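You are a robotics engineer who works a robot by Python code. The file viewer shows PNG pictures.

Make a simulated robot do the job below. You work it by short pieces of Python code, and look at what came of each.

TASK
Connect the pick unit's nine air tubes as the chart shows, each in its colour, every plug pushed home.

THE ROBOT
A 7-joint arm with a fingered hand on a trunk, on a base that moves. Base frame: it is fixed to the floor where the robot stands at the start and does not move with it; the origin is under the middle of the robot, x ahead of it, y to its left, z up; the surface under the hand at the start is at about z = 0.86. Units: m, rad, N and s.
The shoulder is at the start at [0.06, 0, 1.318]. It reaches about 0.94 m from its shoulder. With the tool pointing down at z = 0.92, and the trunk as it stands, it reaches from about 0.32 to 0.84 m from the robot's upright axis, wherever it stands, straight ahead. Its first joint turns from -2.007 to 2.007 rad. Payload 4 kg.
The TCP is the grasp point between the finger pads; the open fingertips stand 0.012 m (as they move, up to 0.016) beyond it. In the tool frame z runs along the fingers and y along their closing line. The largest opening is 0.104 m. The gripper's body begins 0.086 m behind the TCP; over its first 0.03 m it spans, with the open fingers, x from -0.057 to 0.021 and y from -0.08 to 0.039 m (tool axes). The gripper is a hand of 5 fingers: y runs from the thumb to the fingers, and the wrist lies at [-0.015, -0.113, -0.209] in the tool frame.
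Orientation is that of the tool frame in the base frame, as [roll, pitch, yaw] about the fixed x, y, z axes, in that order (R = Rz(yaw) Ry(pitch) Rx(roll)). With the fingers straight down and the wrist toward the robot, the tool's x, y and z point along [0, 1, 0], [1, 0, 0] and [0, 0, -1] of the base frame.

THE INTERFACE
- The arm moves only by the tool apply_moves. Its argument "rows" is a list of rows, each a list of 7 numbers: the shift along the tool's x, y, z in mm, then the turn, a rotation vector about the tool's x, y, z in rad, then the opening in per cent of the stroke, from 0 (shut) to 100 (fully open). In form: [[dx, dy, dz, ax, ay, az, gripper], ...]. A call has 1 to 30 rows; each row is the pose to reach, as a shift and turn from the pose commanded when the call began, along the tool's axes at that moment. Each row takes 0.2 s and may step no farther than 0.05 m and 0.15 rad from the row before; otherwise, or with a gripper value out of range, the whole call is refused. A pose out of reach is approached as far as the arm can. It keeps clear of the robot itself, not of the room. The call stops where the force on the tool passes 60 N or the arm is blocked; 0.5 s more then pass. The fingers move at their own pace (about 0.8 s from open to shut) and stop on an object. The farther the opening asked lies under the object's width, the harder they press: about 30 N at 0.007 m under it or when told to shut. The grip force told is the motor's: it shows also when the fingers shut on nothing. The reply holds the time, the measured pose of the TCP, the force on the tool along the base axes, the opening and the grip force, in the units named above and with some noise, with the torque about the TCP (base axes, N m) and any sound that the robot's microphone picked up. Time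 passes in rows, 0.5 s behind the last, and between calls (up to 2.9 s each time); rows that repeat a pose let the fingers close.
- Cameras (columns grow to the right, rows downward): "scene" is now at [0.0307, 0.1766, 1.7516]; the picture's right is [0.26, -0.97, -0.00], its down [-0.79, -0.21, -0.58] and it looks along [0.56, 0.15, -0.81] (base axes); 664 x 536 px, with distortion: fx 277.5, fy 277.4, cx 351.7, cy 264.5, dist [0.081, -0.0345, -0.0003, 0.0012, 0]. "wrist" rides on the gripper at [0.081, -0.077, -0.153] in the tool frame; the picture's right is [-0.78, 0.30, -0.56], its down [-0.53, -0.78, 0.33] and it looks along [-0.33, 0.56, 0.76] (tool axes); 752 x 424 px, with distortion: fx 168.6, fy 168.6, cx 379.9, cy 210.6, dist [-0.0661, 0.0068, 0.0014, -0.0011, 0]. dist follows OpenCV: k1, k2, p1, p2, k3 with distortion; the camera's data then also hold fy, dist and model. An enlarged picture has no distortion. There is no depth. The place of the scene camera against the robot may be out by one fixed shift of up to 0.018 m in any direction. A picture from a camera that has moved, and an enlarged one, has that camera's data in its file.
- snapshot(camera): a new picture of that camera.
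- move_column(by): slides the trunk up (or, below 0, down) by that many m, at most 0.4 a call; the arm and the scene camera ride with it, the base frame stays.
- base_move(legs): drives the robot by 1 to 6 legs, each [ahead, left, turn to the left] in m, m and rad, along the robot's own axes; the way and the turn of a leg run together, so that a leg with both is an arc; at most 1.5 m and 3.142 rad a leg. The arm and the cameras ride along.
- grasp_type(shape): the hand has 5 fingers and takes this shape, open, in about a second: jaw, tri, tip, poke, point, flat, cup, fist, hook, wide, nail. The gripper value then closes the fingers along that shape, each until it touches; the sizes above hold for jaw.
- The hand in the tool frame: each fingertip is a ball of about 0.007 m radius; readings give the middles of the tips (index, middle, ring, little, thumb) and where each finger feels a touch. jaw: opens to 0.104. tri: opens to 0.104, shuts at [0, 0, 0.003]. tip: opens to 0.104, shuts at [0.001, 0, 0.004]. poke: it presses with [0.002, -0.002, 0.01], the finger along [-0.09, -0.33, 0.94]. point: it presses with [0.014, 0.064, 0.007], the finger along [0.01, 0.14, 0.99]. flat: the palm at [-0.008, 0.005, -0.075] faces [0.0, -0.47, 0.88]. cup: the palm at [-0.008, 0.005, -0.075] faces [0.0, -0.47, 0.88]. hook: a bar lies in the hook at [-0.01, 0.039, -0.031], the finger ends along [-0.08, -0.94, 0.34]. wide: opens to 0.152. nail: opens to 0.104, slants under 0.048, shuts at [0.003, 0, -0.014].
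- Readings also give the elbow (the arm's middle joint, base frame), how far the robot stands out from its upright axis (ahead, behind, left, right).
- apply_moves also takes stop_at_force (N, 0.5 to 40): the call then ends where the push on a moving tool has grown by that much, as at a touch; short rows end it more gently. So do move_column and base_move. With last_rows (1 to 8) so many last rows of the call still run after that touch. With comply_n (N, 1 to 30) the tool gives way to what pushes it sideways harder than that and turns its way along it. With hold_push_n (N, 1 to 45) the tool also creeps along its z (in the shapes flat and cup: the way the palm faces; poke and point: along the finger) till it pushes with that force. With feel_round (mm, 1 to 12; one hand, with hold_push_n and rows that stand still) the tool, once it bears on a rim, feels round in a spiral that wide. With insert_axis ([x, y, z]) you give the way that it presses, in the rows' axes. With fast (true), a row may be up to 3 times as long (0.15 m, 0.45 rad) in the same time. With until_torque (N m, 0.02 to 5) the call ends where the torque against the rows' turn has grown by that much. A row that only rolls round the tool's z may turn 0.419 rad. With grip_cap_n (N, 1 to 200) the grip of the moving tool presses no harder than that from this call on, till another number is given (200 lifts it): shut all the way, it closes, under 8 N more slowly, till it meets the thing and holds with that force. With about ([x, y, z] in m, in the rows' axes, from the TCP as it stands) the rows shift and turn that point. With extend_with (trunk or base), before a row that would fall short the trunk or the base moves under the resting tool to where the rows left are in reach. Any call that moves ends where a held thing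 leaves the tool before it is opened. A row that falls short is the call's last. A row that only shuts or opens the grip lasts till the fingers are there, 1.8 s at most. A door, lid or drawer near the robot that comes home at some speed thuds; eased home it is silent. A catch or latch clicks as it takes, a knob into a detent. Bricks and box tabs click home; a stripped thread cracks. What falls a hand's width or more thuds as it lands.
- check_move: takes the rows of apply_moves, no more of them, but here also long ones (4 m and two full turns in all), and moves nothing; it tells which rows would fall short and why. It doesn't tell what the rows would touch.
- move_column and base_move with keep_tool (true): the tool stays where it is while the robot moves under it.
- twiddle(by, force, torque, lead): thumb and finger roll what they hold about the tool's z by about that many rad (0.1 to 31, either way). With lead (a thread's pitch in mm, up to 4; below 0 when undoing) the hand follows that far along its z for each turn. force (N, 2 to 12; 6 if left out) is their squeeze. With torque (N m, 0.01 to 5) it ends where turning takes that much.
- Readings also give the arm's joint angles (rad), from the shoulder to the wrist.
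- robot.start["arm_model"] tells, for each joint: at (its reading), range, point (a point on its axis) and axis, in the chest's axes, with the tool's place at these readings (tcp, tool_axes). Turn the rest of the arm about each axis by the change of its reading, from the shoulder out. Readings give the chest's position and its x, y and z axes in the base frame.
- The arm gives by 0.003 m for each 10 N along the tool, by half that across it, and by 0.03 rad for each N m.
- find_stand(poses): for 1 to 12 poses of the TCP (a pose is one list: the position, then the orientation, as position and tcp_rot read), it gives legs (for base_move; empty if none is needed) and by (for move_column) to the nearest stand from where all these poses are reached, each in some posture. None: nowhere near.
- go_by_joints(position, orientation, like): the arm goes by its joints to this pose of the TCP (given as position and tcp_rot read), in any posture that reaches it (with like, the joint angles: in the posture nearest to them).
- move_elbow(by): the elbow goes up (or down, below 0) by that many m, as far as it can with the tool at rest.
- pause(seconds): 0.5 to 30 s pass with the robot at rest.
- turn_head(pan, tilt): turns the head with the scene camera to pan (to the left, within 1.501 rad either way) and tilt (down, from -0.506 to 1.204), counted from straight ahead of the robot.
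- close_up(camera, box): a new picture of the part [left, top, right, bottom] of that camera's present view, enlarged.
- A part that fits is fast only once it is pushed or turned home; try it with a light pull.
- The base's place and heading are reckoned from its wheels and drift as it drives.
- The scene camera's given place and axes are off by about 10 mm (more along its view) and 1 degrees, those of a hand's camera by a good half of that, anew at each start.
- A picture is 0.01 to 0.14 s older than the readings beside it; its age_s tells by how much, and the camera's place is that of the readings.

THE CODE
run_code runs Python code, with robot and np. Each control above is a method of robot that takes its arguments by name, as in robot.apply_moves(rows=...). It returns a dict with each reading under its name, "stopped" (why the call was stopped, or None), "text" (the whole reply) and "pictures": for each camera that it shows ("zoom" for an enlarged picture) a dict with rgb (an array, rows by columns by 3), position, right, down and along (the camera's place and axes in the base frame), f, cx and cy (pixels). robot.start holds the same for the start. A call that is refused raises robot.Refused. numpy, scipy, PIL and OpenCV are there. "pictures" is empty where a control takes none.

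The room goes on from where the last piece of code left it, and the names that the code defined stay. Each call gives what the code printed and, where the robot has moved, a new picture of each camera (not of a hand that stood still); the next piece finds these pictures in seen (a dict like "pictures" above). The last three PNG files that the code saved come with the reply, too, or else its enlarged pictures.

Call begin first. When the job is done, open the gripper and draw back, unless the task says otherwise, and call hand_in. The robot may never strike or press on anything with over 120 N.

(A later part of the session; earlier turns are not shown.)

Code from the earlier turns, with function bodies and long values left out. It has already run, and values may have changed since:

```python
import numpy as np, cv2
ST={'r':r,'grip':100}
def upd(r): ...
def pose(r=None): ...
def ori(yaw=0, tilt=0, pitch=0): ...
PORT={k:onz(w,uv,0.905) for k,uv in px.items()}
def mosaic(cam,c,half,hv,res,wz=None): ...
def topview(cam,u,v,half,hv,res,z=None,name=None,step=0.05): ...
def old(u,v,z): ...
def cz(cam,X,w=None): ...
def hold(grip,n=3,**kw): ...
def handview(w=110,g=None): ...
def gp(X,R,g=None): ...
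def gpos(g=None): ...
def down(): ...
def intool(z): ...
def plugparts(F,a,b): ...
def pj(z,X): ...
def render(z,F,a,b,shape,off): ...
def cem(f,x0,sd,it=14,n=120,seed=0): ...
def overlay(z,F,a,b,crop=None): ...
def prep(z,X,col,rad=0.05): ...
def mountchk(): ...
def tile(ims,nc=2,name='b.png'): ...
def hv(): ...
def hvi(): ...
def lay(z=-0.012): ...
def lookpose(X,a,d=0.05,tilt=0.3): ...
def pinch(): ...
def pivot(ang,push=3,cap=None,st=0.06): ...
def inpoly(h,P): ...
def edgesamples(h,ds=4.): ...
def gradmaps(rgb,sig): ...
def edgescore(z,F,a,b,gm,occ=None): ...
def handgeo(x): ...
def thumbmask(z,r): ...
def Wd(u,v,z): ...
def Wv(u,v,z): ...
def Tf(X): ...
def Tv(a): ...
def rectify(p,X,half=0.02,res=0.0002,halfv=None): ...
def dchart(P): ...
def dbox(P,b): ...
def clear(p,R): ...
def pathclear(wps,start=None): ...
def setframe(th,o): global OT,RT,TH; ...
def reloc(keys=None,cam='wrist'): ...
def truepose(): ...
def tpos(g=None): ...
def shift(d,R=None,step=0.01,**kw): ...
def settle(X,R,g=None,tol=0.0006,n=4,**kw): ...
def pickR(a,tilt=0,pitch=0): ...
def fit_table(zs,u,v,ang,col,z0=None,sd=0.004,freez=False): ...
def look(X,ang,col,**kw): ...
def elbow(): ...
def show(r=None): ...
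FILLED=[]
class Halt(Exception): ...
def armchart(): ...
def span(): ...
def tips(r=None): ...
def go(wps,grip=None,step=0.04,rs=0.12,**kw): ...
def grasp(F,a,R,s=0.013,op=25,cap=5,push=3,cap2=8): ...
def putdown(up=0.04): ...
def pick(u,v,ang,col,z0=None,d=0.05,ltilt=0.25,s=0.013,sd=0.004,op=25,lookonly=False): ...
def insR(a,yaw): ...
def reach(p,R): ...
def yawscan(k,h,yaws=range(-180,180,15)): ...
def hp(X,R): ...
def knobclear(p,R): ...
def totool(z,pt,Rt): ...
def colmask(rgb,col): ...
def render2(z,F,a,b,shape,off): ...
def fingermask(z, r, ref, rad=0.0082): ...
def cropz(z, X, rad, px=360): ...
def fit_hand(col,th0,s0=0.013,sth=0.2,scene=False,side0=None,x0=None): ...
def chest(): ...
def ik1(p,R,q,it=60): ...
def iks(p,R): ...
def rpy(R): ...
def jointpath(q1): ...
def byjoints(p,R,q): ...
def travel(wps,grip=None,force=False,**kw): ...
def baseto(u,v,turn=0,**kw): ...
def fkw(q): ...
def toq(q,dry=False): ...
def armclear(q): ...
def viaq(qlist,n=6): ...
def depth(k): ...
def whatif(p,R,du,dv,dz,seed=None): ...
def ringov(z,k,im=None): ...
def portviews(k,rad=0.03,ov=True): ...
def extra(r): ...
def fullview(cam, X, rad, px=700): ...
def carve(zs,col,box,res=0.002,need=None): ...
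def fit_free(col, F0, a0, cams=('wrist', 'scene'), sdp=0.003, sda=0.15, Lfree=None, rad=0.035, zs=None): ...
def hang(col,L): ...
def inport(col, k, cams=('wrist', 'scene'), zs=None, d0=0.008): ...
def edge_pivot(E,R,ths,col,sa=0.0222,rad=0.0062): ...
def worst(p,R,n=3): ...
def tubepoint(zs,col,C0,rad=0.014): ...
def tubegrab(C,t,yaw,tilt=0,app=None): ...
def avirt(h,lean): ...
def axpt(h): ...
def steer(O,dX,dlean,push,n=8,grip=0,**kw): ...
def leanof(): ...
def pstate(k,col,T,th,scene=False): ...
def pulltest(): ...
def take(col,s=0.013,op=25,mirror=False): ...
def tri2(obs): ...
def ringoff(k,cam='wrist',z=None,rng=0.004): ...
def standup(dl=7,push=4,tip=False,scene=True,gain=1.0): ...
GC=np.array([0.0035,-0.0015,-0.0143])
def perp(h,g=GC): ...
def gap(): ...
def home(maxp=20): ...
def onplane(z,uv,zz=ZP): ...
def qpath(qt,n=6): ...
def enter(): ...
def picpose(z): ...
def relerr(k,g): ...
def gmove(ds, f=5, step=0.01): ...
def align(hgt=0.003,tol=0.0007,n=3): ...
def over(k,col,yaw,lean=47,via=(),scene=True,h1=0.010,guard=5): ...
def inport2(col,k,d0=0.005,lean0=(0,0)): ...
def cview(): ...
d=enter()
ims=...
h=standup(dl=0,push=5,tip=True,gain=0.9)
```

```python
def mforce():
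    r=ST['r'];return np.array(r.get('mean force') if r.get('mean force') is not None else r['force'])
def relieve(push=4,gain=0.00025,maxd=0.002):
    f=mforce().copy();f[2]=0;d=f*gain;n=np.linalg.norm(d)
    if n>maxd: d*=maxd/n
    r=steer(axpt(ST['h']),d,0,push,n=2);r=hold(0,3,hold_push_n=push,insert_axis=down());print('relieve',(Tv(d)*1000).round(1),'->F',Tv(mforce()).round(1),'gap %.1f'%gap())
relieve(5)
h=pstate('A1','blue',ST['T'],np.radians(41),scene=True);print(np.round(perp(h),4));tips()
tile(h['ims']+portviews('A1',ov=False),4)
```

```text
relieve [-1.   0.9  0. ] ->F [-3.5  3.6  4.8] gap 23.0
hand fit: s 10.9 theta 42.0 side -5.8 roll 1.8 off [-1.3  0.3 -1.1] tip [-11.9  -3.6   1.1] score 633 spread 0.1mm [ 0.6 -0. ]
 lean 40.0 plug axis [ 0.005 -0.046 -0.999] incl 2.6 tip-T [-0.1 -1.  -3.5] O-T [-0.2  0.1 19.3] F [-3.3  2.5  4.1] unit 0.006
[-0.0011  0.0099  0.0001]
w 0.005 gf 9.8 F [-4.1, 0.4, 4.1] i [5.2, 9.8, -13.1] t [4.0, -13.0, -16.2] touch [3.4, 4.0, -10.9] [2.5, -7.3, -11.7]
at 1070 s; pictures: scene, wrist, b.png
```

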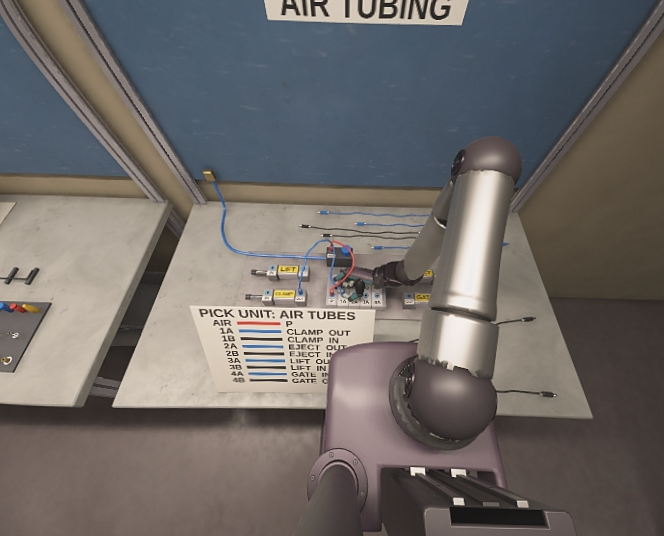

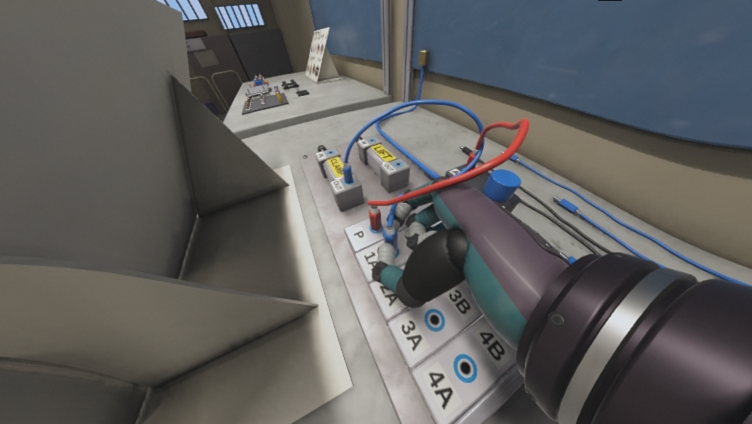

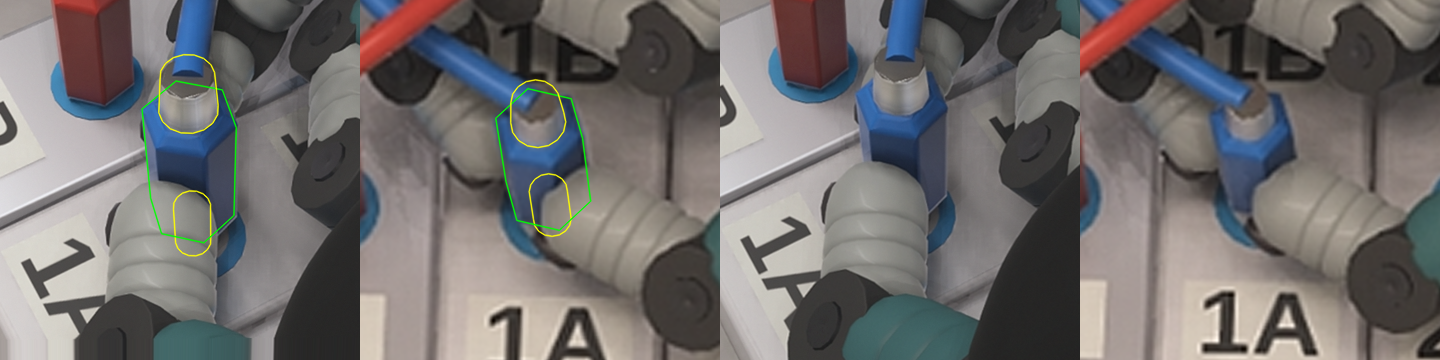

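```python
r=hold(0,4,hold_push_n=8,insert_axis=down());print(Tv(mforce()).round(1),gap())
h=pstate('A1','blue',ST['T'],np.radians(41),scene=True);print(np.round(perp(h),4));tips()
tile(h['ims']+portviews('A1',ov=False),4)
```

```text
[-3.4  2.9  4.6] 23.041050323281706
hand fit: s 10.9 theta 42.8 side -6.6 roll 2.7 off [-1.2  0.4 -1.1] tip [-12.   -3.9   1. ] score 627 spread 0.6mm [0.4 0.6]
 lean 39.9 plug axis [ 0.005 -0.065 -0.998] incl 3.7 tip-T [-0.6 -0.9 -6.2] O-T [-0.7  0.6 16.6] F [-3.5  2.3  6. ] unit 0.004
[-0.001   0.0099  0.0001]
w 0.0051 gf 10.5 F [-4.2, 0.2, 6.0] i [5.2, 9.8, -13.1] t [4.0, -13.0, -16.2] touch [4.3, 3.9, -10.4] [2.4, -6.7, -11.4]
at 1071 s; pictures: scene, wrist, b.png
```

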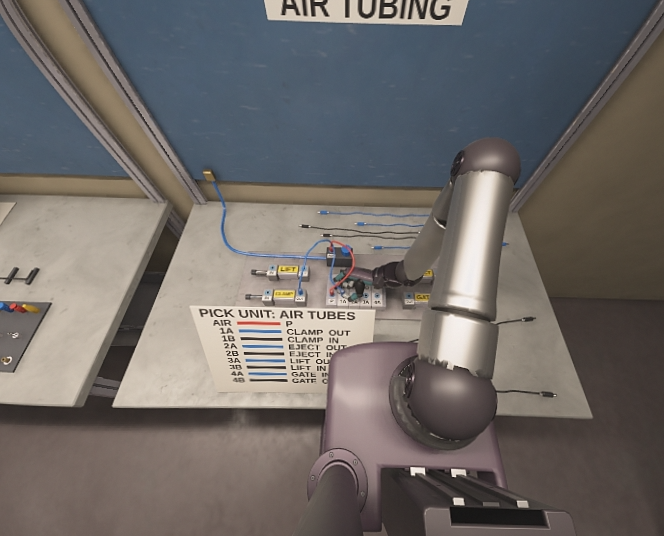

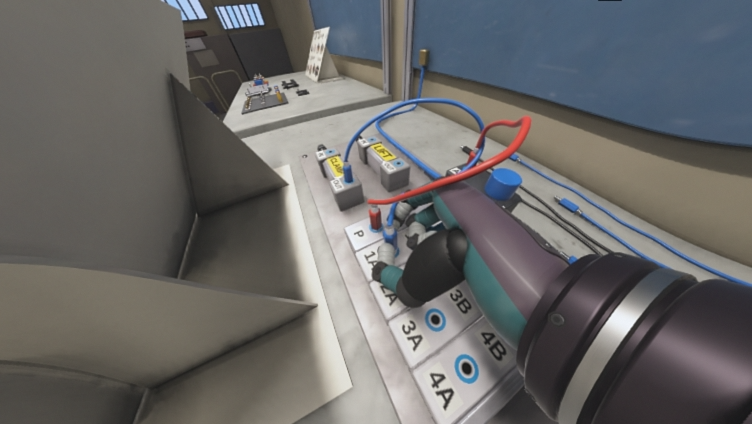

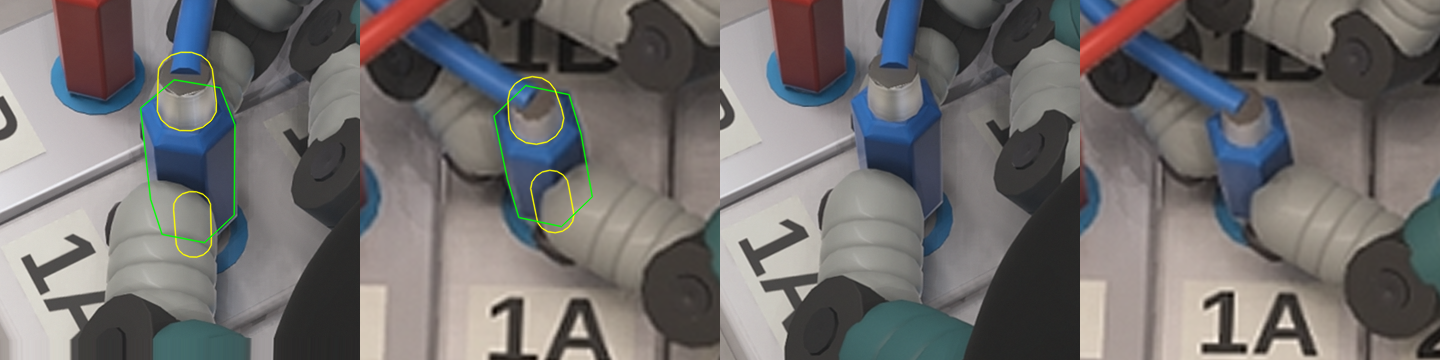

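```python
def toshoulder(lean=30,s=0.038,yaw=None,release=True):
    k,col=ST['k'],ST['col'];yaw=ST['yaw'] if yaw is None else yaw
    if release:
        f=mforce();shift(np.array([f[0]*0.0002,f[1]*0.0002,0.0015]),step=0.003);hold(22,3)
    f=inport(col,k,d0=0.0065);ims=f['ims']
    if f['d']<0.004: tile(ims,4);raise Halt('shallow')
    R=ori(np.radians(yaw),np.radians(lean));X=f['Fw']-s*f['aw']
    c=clear(*gp(X,R,GC));print(c)
    if c['chart']<0.012: raise Halt('chart')
    G=gpos(GC);r=go([gp(np.array([X[0],X[1],G[2]+0.008]),pose()[1],GC),gp(X,R,GC)],step=0.006,stop_at_force=4)
    if r['stopped']: print(r['stopped'][:60])
    settle(X,R,g=GC,stop_at_force=3,n=2)
    for it in range(2):
        f=inport(col,k,d0=f['d']);pt,Rt=truepose();hh=dict(F=Rt.T@(f['Fw']-pt),a=Rt.T@f['aw']);pp=perp(hh);print('perp,s,y',np.round(pp,4))
        X=f['Fw']-s*f['aw'];d=X-(pt+Rt@GC)
        if np.linalg.norm(d[:2])<0.0011 and abs(d[2])<0.002 or it==1 or np.linalg.norm(d)>0.006: break
        shift(d,step=0.002,stop_at_force=3)
    ST['fp']=f;tile(f['ims']+portviews(k,ov=False,rad=0.04),4);return f
def pushhome(cap=13):
    k=ST['k'];r=hold(0,4,grip_cap_n=cap);r=hold(0,2);g0=gap();tips();print('gap',g0);ims=portviews(k,ov=False,rad=0.04);ok=False
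    if g0>17.5: tile(ims,4);raise Halt('not closed on tube')
    for push,n in ((4,3),(8,3),(12,3),(15,3),(18,3),(19,3),(20,3)):
        r=hold(0,n,hold_push_n=push,insert_axis=down());e=extra(r);d=Tv(tpos(GC)-PORT[k])*1000;print(push,r['stopped'],e,'gap %.1f'%gap(),d.round(1),Tv(r['force']).round(1))
        if any('snap' in s for s in e): ok=True;break
        if gap()>max(g0,14)+4.5 or d[2]<28 or np.linalg.norm(r['force'][:2])>7: break
    tips();tile(ims+portviews(k,ov=False,rad=0.04),4);return ok
r=hold(0,3,hold_push_n=9,insert_axis=down());print(Tv(mforce()).round(1),gap())
f=toshoulder()
```

```text
[-3.5  3.4  6.5] 23.041050323281706
A1 depth 5.4 mm, top leans u -1.8 v 3.4 deg, roll -9, off [ 0.7 -0.3] score 748
{'chart': 0.028, 'wall': 0.334, 'table': 0.094, 'unit': 0.036, 'plugs': 0.013}
A1 depth 8.2 mm, top leans u 2.1 v 5.2 deg, roll -14, off [ 1.  -0.1] score 515
perp,s,y [-0.      0.0406  0.0029]
A1 depth 5.6 mm, top leans u 1.8 v 5.1 deg, roll -15, off [ 0.3 -0.2] score 461
perp,s,y [-0.0009  0.0367 -0.0011]
at 1078 s; pictures: scene, wrist, b.png
```

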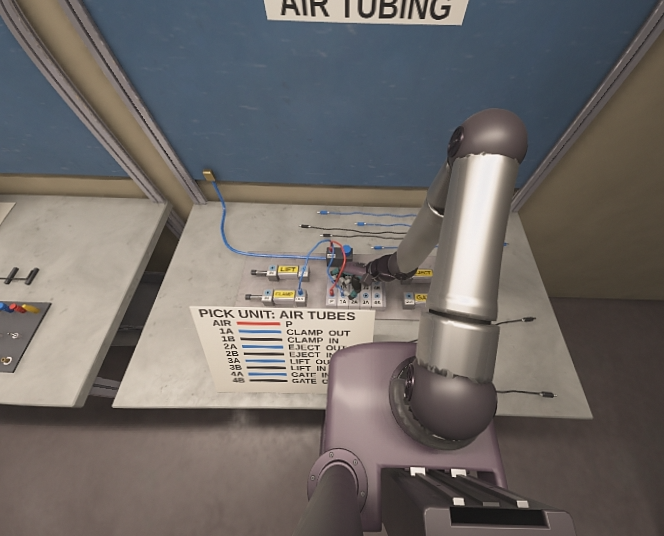

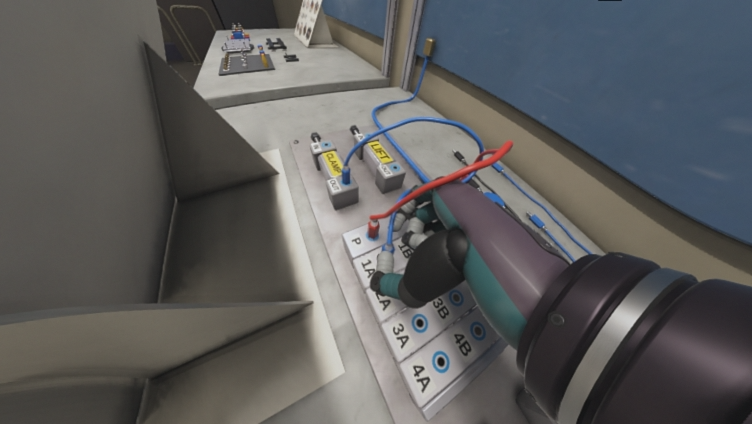

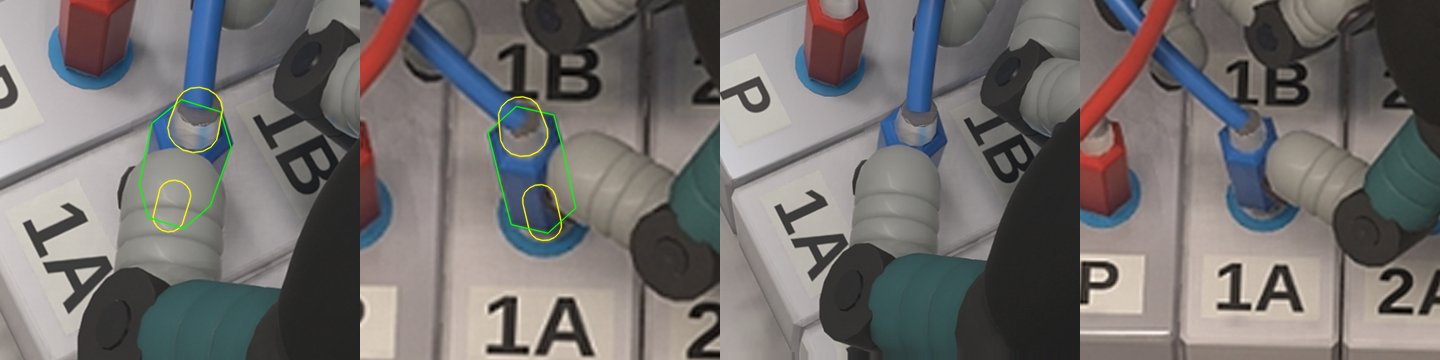

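```python
shift(Wv(0.0003,-0.0005,0.0015),step=0.002)
ok=pushhome();print(ok)
```

```text
w 0.0001 gf 12.8 F [0.3, 0.6, 0.9] i [3.5, 2.4, -13.9] t [1.8, -10.8, -15.3] touch None None 
gap 13.382451195502265
4 None [] gap 13.4 [ 3.2  5.4 43.2] [-0.6  0.1  2.8]
8 None [] gap 14.3 [ 1.2  4.7 41.4] [-0.8 -0.4  4.6]
12 None [] gap 14.3 [ 1.3  3.1 40.1] [ 0.4 -0.5  8.6]
15 None [] gap 15.0 [ 2.2  3.6 39.1] [-0.  -1.  12.8]
18 None ['heard: snap'] gap 15.0 [ 2.1  3.8 35.1] [-0.9 -0.4  8.9]
w 0.0013 gf 12.9 F [-0.6, -0.8, 8.9] i [5.2, 2.9, -15.1] t [2.4, -11.8, -16.2] touch None [-1.1, -8.6, -7.7] 
True
at 1086 s; pictures: scene, wrist, b.png
```

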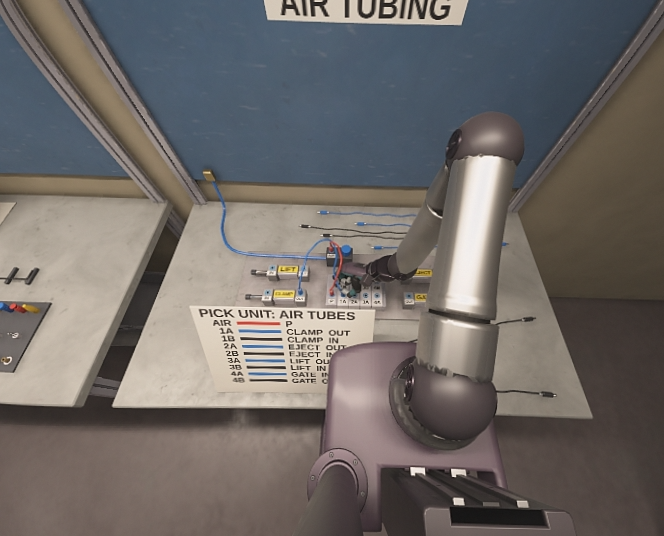

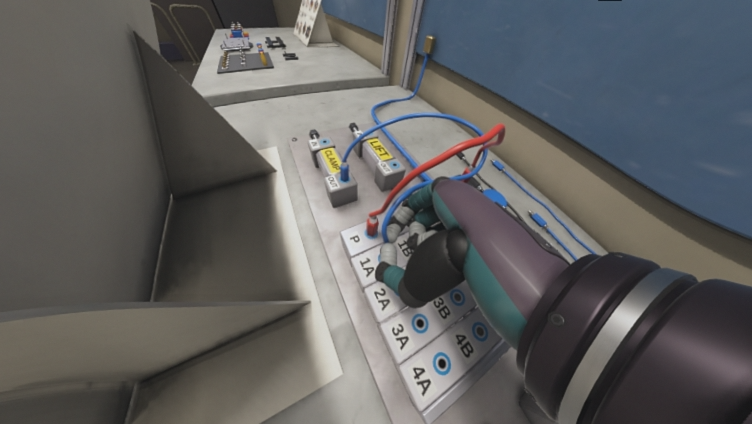

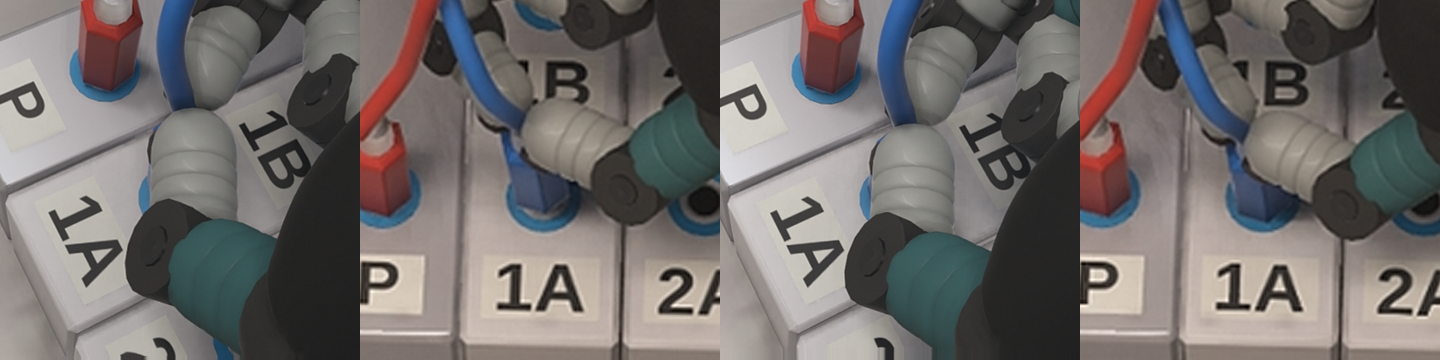

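```python
def leave(extra_=((0,-0.04,0.015),(0,-0.06,0.03))):
    k=ST['k'];shift(Wv(0,0,0.003),step=0.002);hold(22,3)
    if k not in FILLED: FILLED.append(k)
    y=np.radians(ST['yaw']);ld=(np.sin(y),-np.cos(y))
    gmove([(ld[0]*0.022,ld[1]*0.022,0.004)]+list(extra_),f=4);show()
leave()
f=inport('blue','A1',d0=0.011)
z2=fullview('scene',Wd(.62,.22,.95),0.16);z1=fullview('wrist',Wd(.60,.18,.95),0.08)
tile([z2['rgb'],z1['rgb']],2)
```

```text
G [0.5681 0.0499 1.0001] F [-0.5, 0.6, -0.5] elbow [ 0.514 -0.084  1.506] arm-chart 0.168 q [0.295, 0.946, -0.028, 2.026, -1.834, -0.866, 0.993] 
A1 depth 12.1 mm, top leans u 1.2 v 2.7 deg, roll -14, off [-0.3 -0.5] score 860
at 1097 s; pictures: scene, wrist, b.png
```

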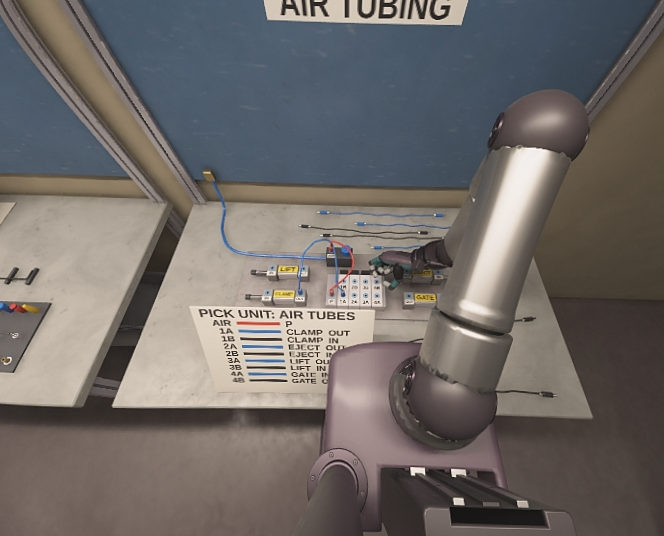

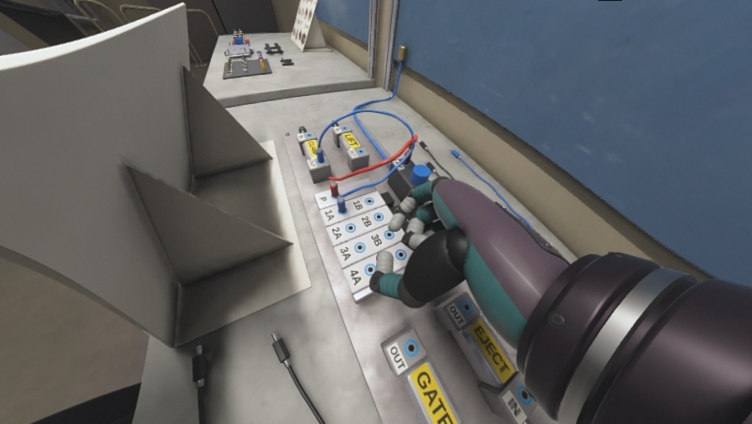

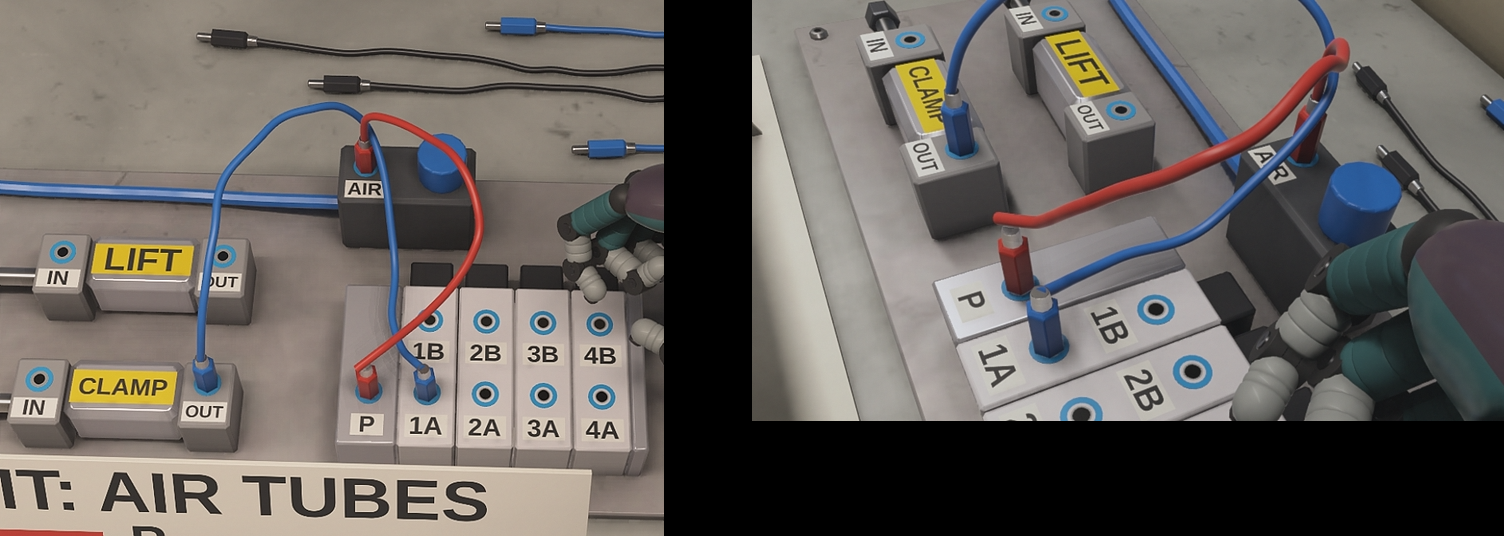

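```python
travel([gp(Wd(.66,-.08,1.03),ori(0.4,0.1)),gp(Wd(.79,-.21,.96),ori(0.0,-0.2))],grip=45);show()
pick(.817,-.226,-90,'black',sd=0.008,lookonly=True);show()
```

```text
G [ 0.7902 -0.2123  0.9602] F [0.1, 0.6, 0.0] elbow [ 0.548 -0.069  1.458] arm-chart 0.207 q [0.213, 1.101, -0.264, 1.58, -0.81, -0.311, 0.552] 
fit mid [ 0.8198 -0.2263  0.866 ] ang -89.2 el 0.0 score 0.88 393
G [ 0.7966 -0.2151  0.9114] F [0.3, 0.4, -0.1] elbow [ 0.521 -0.193  1.393] arm-chart 0.210 q [0.599, 1.3, 0.052, 1.295, -1.735, -0.482, 1.361]
at 1102 s; pictures: scene, wrist, b.png
```

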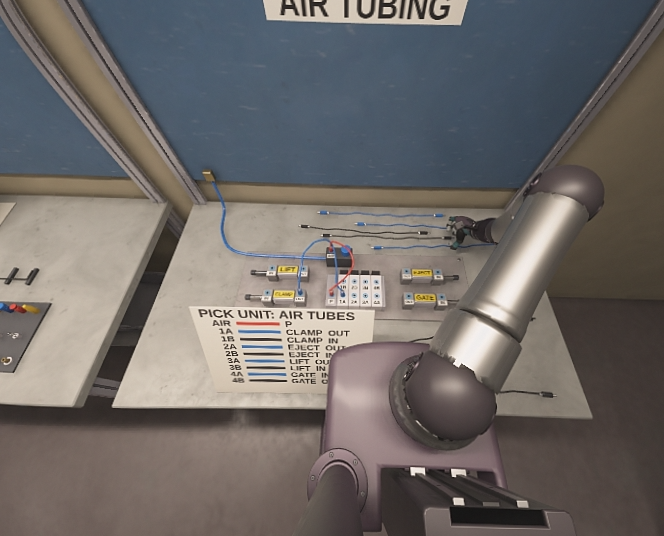

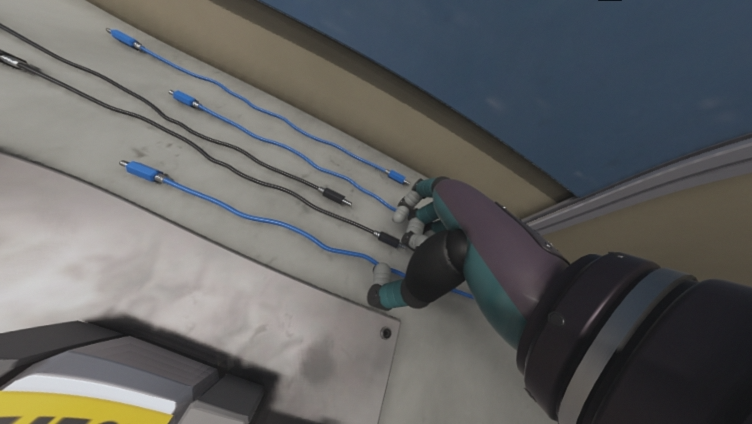

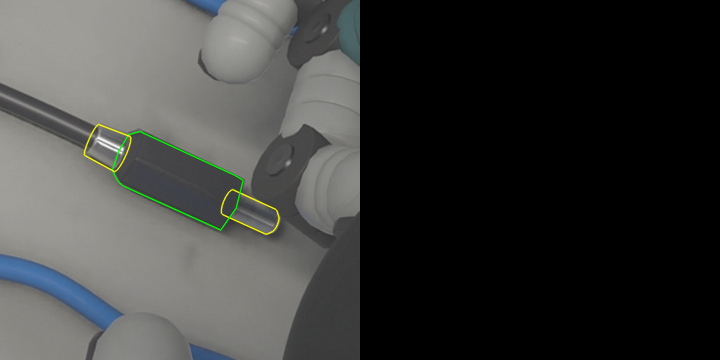

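```python
ims=take('black')
travel([gp(Wd(.81,-.19,1.0),ori(0.05,0)),gp(Wd(.72,-.05,1.07),ori(0.1,0)),gp(Wd(.63,0,1.0),ori(0.05,0)),gp(Wd(.614,.008,.945),ori(0,0))],step=0.02);span();show()
ST['h']=fit_hand('black',1.7,s0=ST['h']['s'])
z2=fullview('scene',Wd(.70,.10,.90),0.2)
tile(ims+[ST['h']['im'],z2['rgb']],3)
```

```text
w 0.0069 gf 5.0 F [-1.0, -1.5, 3.7] i [3.5, 8.6, -13.0] t [2.3, -14.7, -15.1] touch [3.0, 4.1, -12.9] [2.4, -9.1, -12.0] 
G-C [-0.7  2.3  3. ]
w 0.0049 gf 4.6 F [0.2, 1.1, -0.3] i [2.9, 7.6, -12.8] t [2.4, -14.6, -15.3] touch [2.3, 4.1, -9.0] [0.5, -7.7, -10.2] 
w 0.004 gf 7.7 F [0.1, -0.3, 0.5] i [4.3, 7.1, -12.1] t [2.4, -14.6, -15.3] touch [3.6, 3.1, -9.3] [4.0, -9.1, -10.6] 
hand fit: s 12.6 theta 95.0 side 1.8 roll 31.2 off [-0.3  0.3  3.1] tip [-21.4  -2.6 -12.8] score 514 spread 0.0mm 
G [0.6151 0.0074 0.9457] F [0.5, -0.1, -0.8] elbow [0.533 0.051 1.485] arm-chart 0.047 q [-0.183, 1.009, -0.201, 2.25, -0.126, -0.759, 0.258] 
hand fit: s 12.6 theta 106.4 side -6.8 roll 37.8 off [-1.3 -0.5  4.6] tip [-21.2  -6.2 -16.7] score 536 spread 1.8mm
at 1124 s; pictures: scene, wrist, b.png
```

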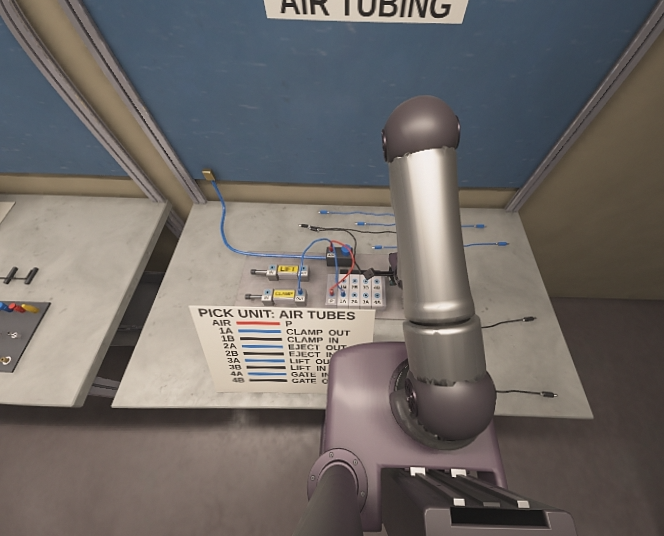

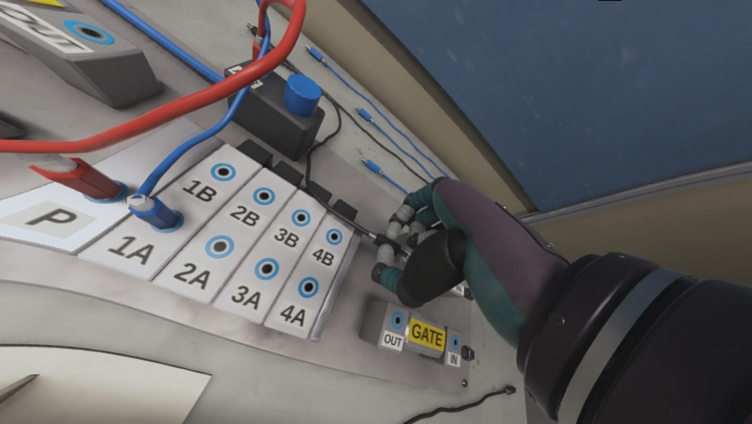

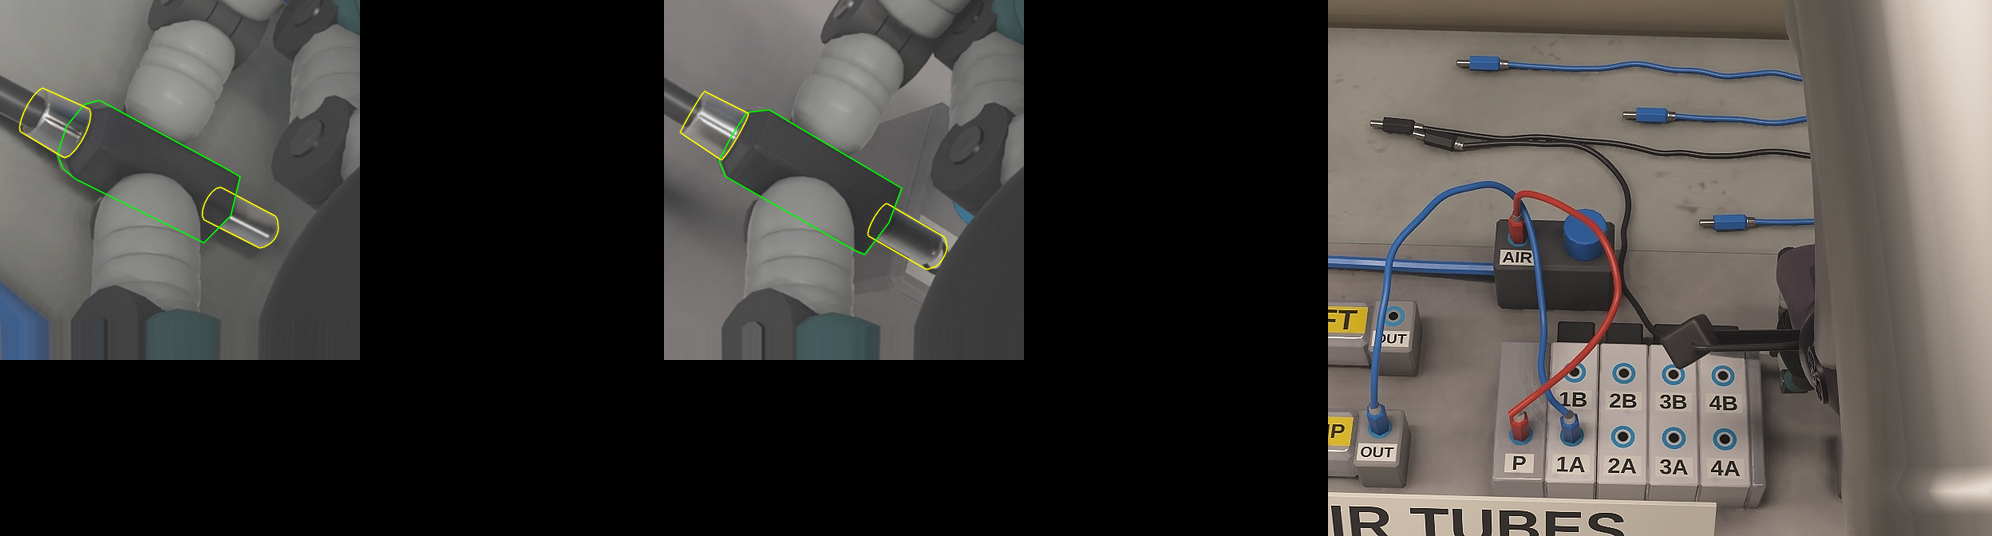

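```python
def redge(col,nom=37,u=.614):
    off,scr=ringoff('B4' if 'B4' not in FILLED else 'EO')
    if scr<25: off=Wv(0.001,0,0)
    E=Wd(u,.0265,.9145)+off
    ims=edge_pivot(E,ori(0,0),[nom],col,sa=.0298,rad=.004);show()
    shift(Wv(0,-0.005,0),step=0.003);shift(Wv(0,-0.003,0.045),step=0.012)
    if not span(): raise Halt('lost')
    h=fit_hand(col,ST['h']['th'],s0=ST['h']['s']);ST['h']=h;print(np.round(perp(h),4));tips()
    tile(ims+[h['im'],hvi()],3)
redge('black')
h=ST['h']
for y in (30,45,60):
    R=insR(avirt(h,np.radians(45)),np.radians(y));print(y,clear(*hp(PORT['B1'],R)),worst(*hp(PORT['B1'],R)))
```

```text
ring B4 wrist off mm 0.0 0.3 score 92.7
w 0.005 gf 7.9 F [1.2, -2.0, 3.3] i [2.6, 10.1, -11.6] t [1.3, -12.3, -14.6] touch [2.0, 5.0, -7.8] [0.8, -7.6, -10.3] 
edge in tool [13.7 -0.4 -8.2] aim [ 13.6   0.  -11.4]
hand fit: s 16.5 theta 97.2 side 5.1 roll 3.9 off [-0.  -0.   0.3] tip [-26.3   1.4 -16.4] score 194 spread 0.3mm 
G [0.6169 0.0129 0.9108] F [1.2, -2.0, 3.3] elbow [0.553 0.059 1.446] arm-chart 0.040 q [-0.194, 1.134, -0.182, 2.182, -0.077, -0.815, 0.251] 
hand fit: s 17.7 theta 68.2 side -2.2 roll 26.0 off [1.1 0.2 2.8] tip [-23.   -4.3   0.2] score 408 spread 0.1mm 
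[ 0.0036  0.0181 -0.0016]
w 0.005 gf 7.9 F [-0.2, -0.4, -0.4] i [3.7, 7.5, -13.4] t [3.1, -14.1, -13.7] touch [2.8, 4.5, -10.3] [2.7, -9.6, -10.8] 
30 {'chart': 0.078, 'wall': 0.296, 'table': 0.066, 'unit': 0.01, 'plugs': 0.006} [(2, 15, 0.0101), (0, 16, 0.017), (2, 12, 0.0175)]
45 {'chart': 0.099, 'wall': 0.283, 'table': 0.066, 'unit': 0.004, 'plugs': 0.016} [(2, 15, 0.0041), (3, 17, 0.0095), (2, 12, 0.016)]
60 {'chart': 0.123, 'wall': 0.248, 'table': 0.066, 'unit': -0.006, 'plugs': 0.023} [(3, 17, -0.0062), (2, 15, 0.002), (2, 17, 0.0146)]
at 1133 s; pictures: scene, wrist, b.png
```

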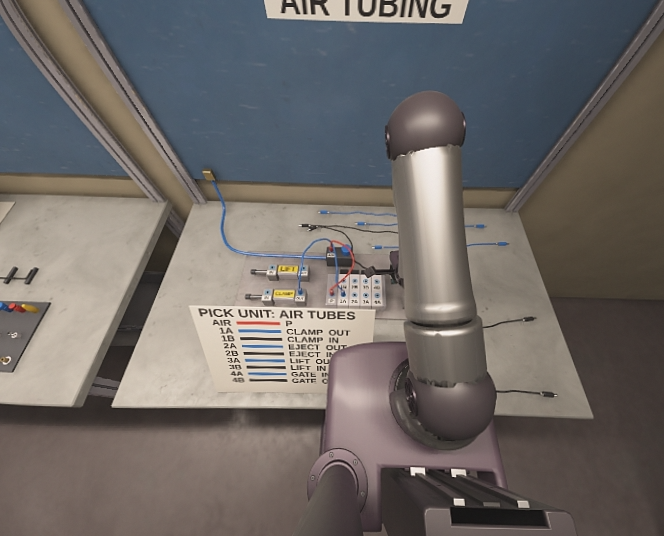

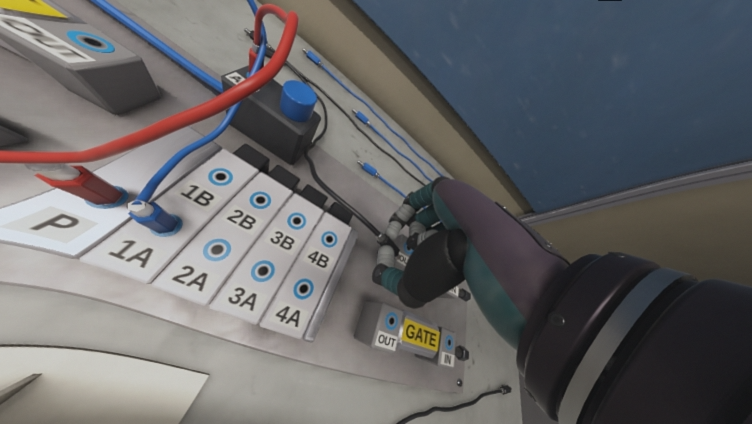

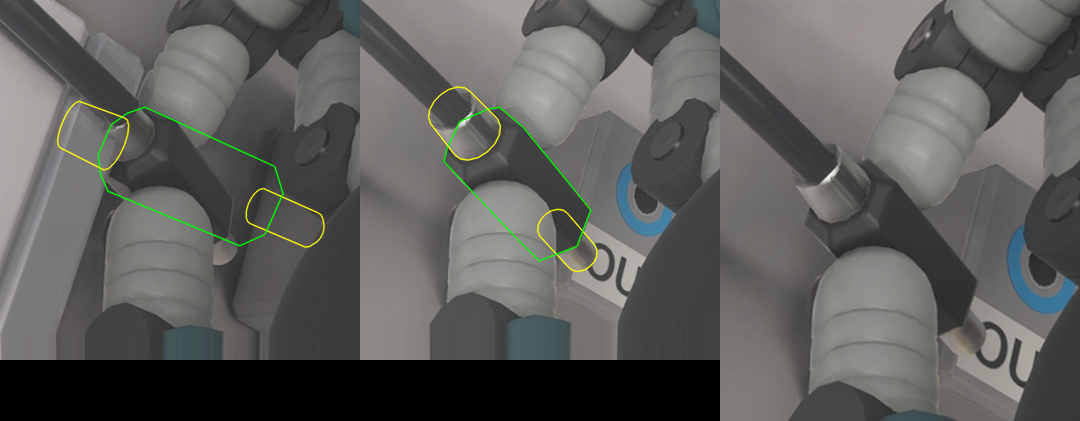

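```python
ST['off']=Wv(0.0003,-0.0005,-0.0005)
over('B1','black',35,lean=48,via=[(Wd(.60,.0,.95),ori(0.35,0.4)),(Wd(.595,.05,.937),None),(Wd(.598,.12,.927),None)],h1=0.009,guard=4)
print(np.round(perp(ST['h']),4));tips()
```

```text
hand fit: s 15.9 theta 100.3 side -4.5 roll 29.1 off [-0.8 -0.6  4.4] tip [-24.2  -5.3 -13.9] score 733 spread 0.2mm [ 0.1 -0.2]
ring B1 wrist off mm 1.1 -0.8 score 37.8
hand fit: s 15.5 theta 100.4 side -3.3 roll 30.4 off [-0.8 -0.2  4.3] tip [-24.2  -4.8 -14.5] score 836 spread 0.1mm [1.  0.3]
ring B1 wrist off mm -0.1 -1.3 score 23.5
tip-ring [ 1.7 -0.2  6. ]
G [0.5973 0.1775 0.9419] F [0.6, -0.9, 0.5] elbow [ 0.572 -0.075  1.395] arm-chart 0.121 q [0.22, 1.29, 0.164, 1.841, -1.539, -0.908, 1.023] 
{'chart': 0.084, 'wall': 0.293, 'table': 0.062, 'unit': 0.009, 'plugs': 0.003}
[ 0.0048  0.0154 -0.0017]
w 0.0039 gf 7.4 F [0.6, -0.9, 0.5] i [3.9, 8.3, -12.2] t [3.3, -14.3, -15.4] touch [1.9, 3.2, -9.0] [1.5, -7.2, -8.4]
at 1145 s; pictures: scene, wrist, b.png
```

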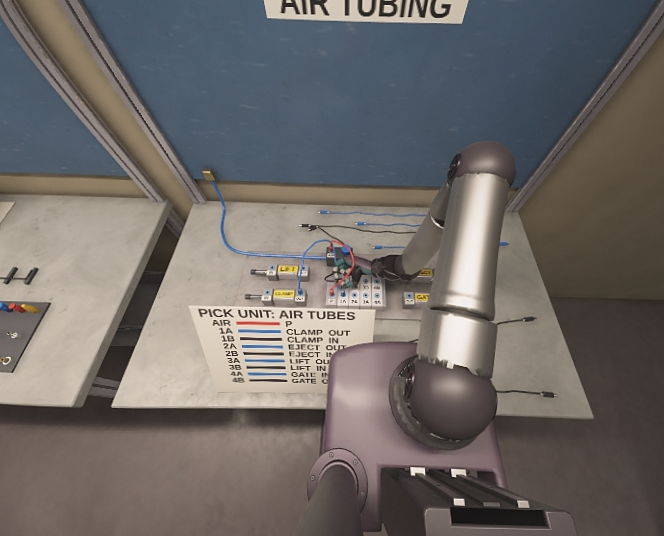

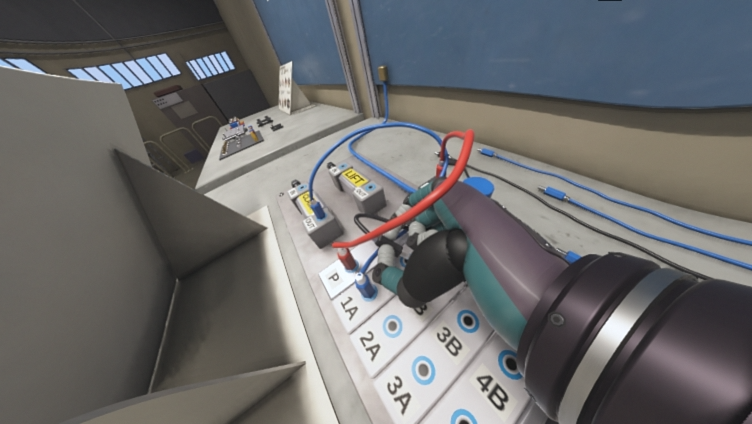

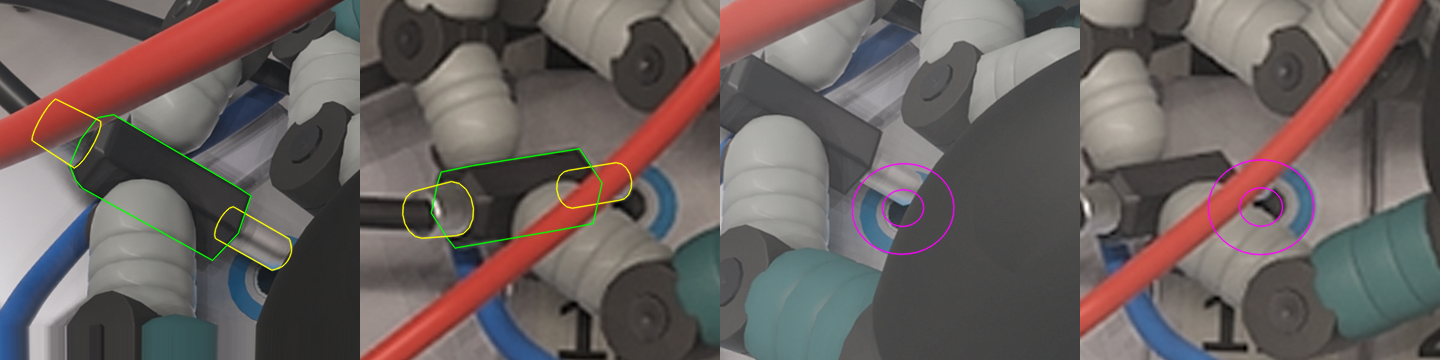

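```python
gmove([(0,-0.03,0.006),(0.0,-0.06,0.02)],f=4)
travel([gp(Wd(.64,.04,1.03),ori(0.3,0.2)),gp(Wd(.72,.07,1.2),ori(0.25,0)),gp(Wd(.81,.12,1.36),ori(0.25,0))],step=0.015,stop_at_force=4);span();show()
z2=fullview('scene',Wd(.75,.22,1.0),0.25);tile([z2['rgb']],1)
```

```text
G [0.8085 0.1202 1.3587] F [-0.4, -0.3, -0.5] elbow [0.36  0.124 1.603] arm-chart 0.214 q [-0.82, 0.51, -0.963, 1.415, -2.426, -0.843, 2.621]
at 1173 s; pictures: scene, wrist, b.png
```

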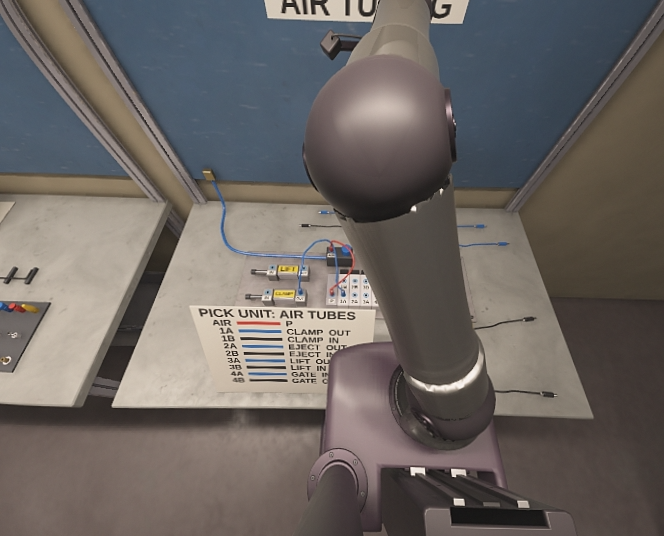

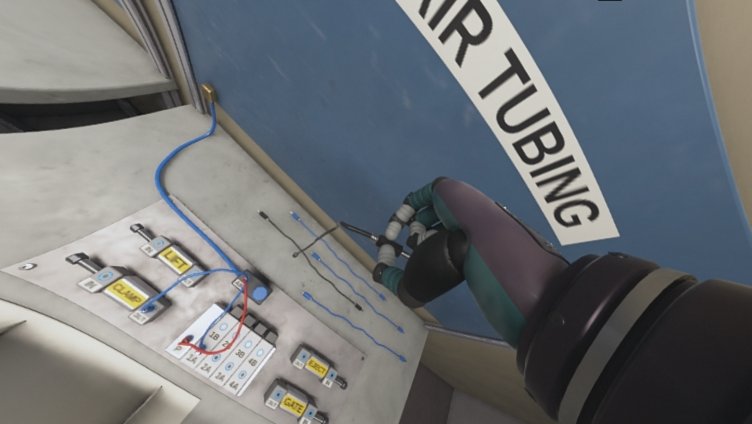

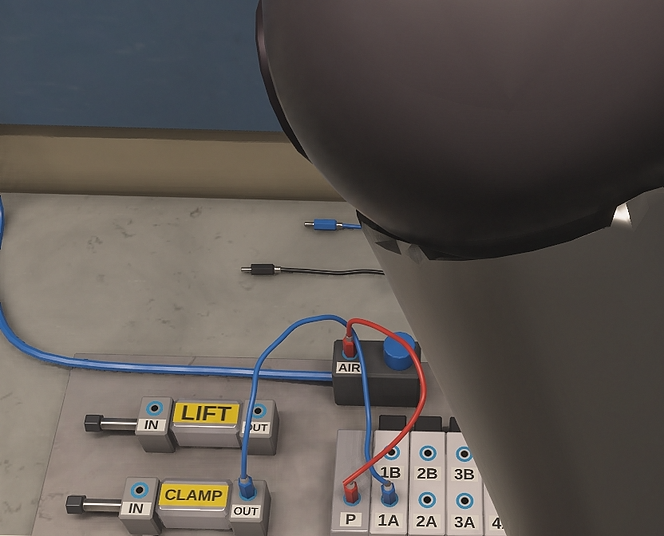

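```python
R=ori(0.25,0)
travel([gp(Wd(.825,.293,1.365),R)],step=0.02);upd(robot.move_elbow(by=-0.0)) if 0 else None;upd(robot.pause(seconds=4));show()
X=Wd(.80,.39,.93)
z1=fullview('wrist',X,0.10);z2=fullview('scene',X,0.12)
tile([z1['rgb'],z2['rgb']],2);tips()
```

```text
G [0.8252 0.2929 1.3656] F [0.0, 0.0, -0.4] elbow [0.372 0.221 1.536] arm-chart 0.214 q [-1.04, 0.82, -1.185, 1.089, -2.269, -1.011, 2.939] 
w 0.0039 gf 8.6 F [0.0, 0.0, -0.4] i [4.1, 8.9, -13.2] t [2.7, -12.5, -13.9] touch [3.7, 3.9, -11.6] [1.6, -7.7, -8.5]
at 1181 s; pictures: scene, wrist, b.png
```

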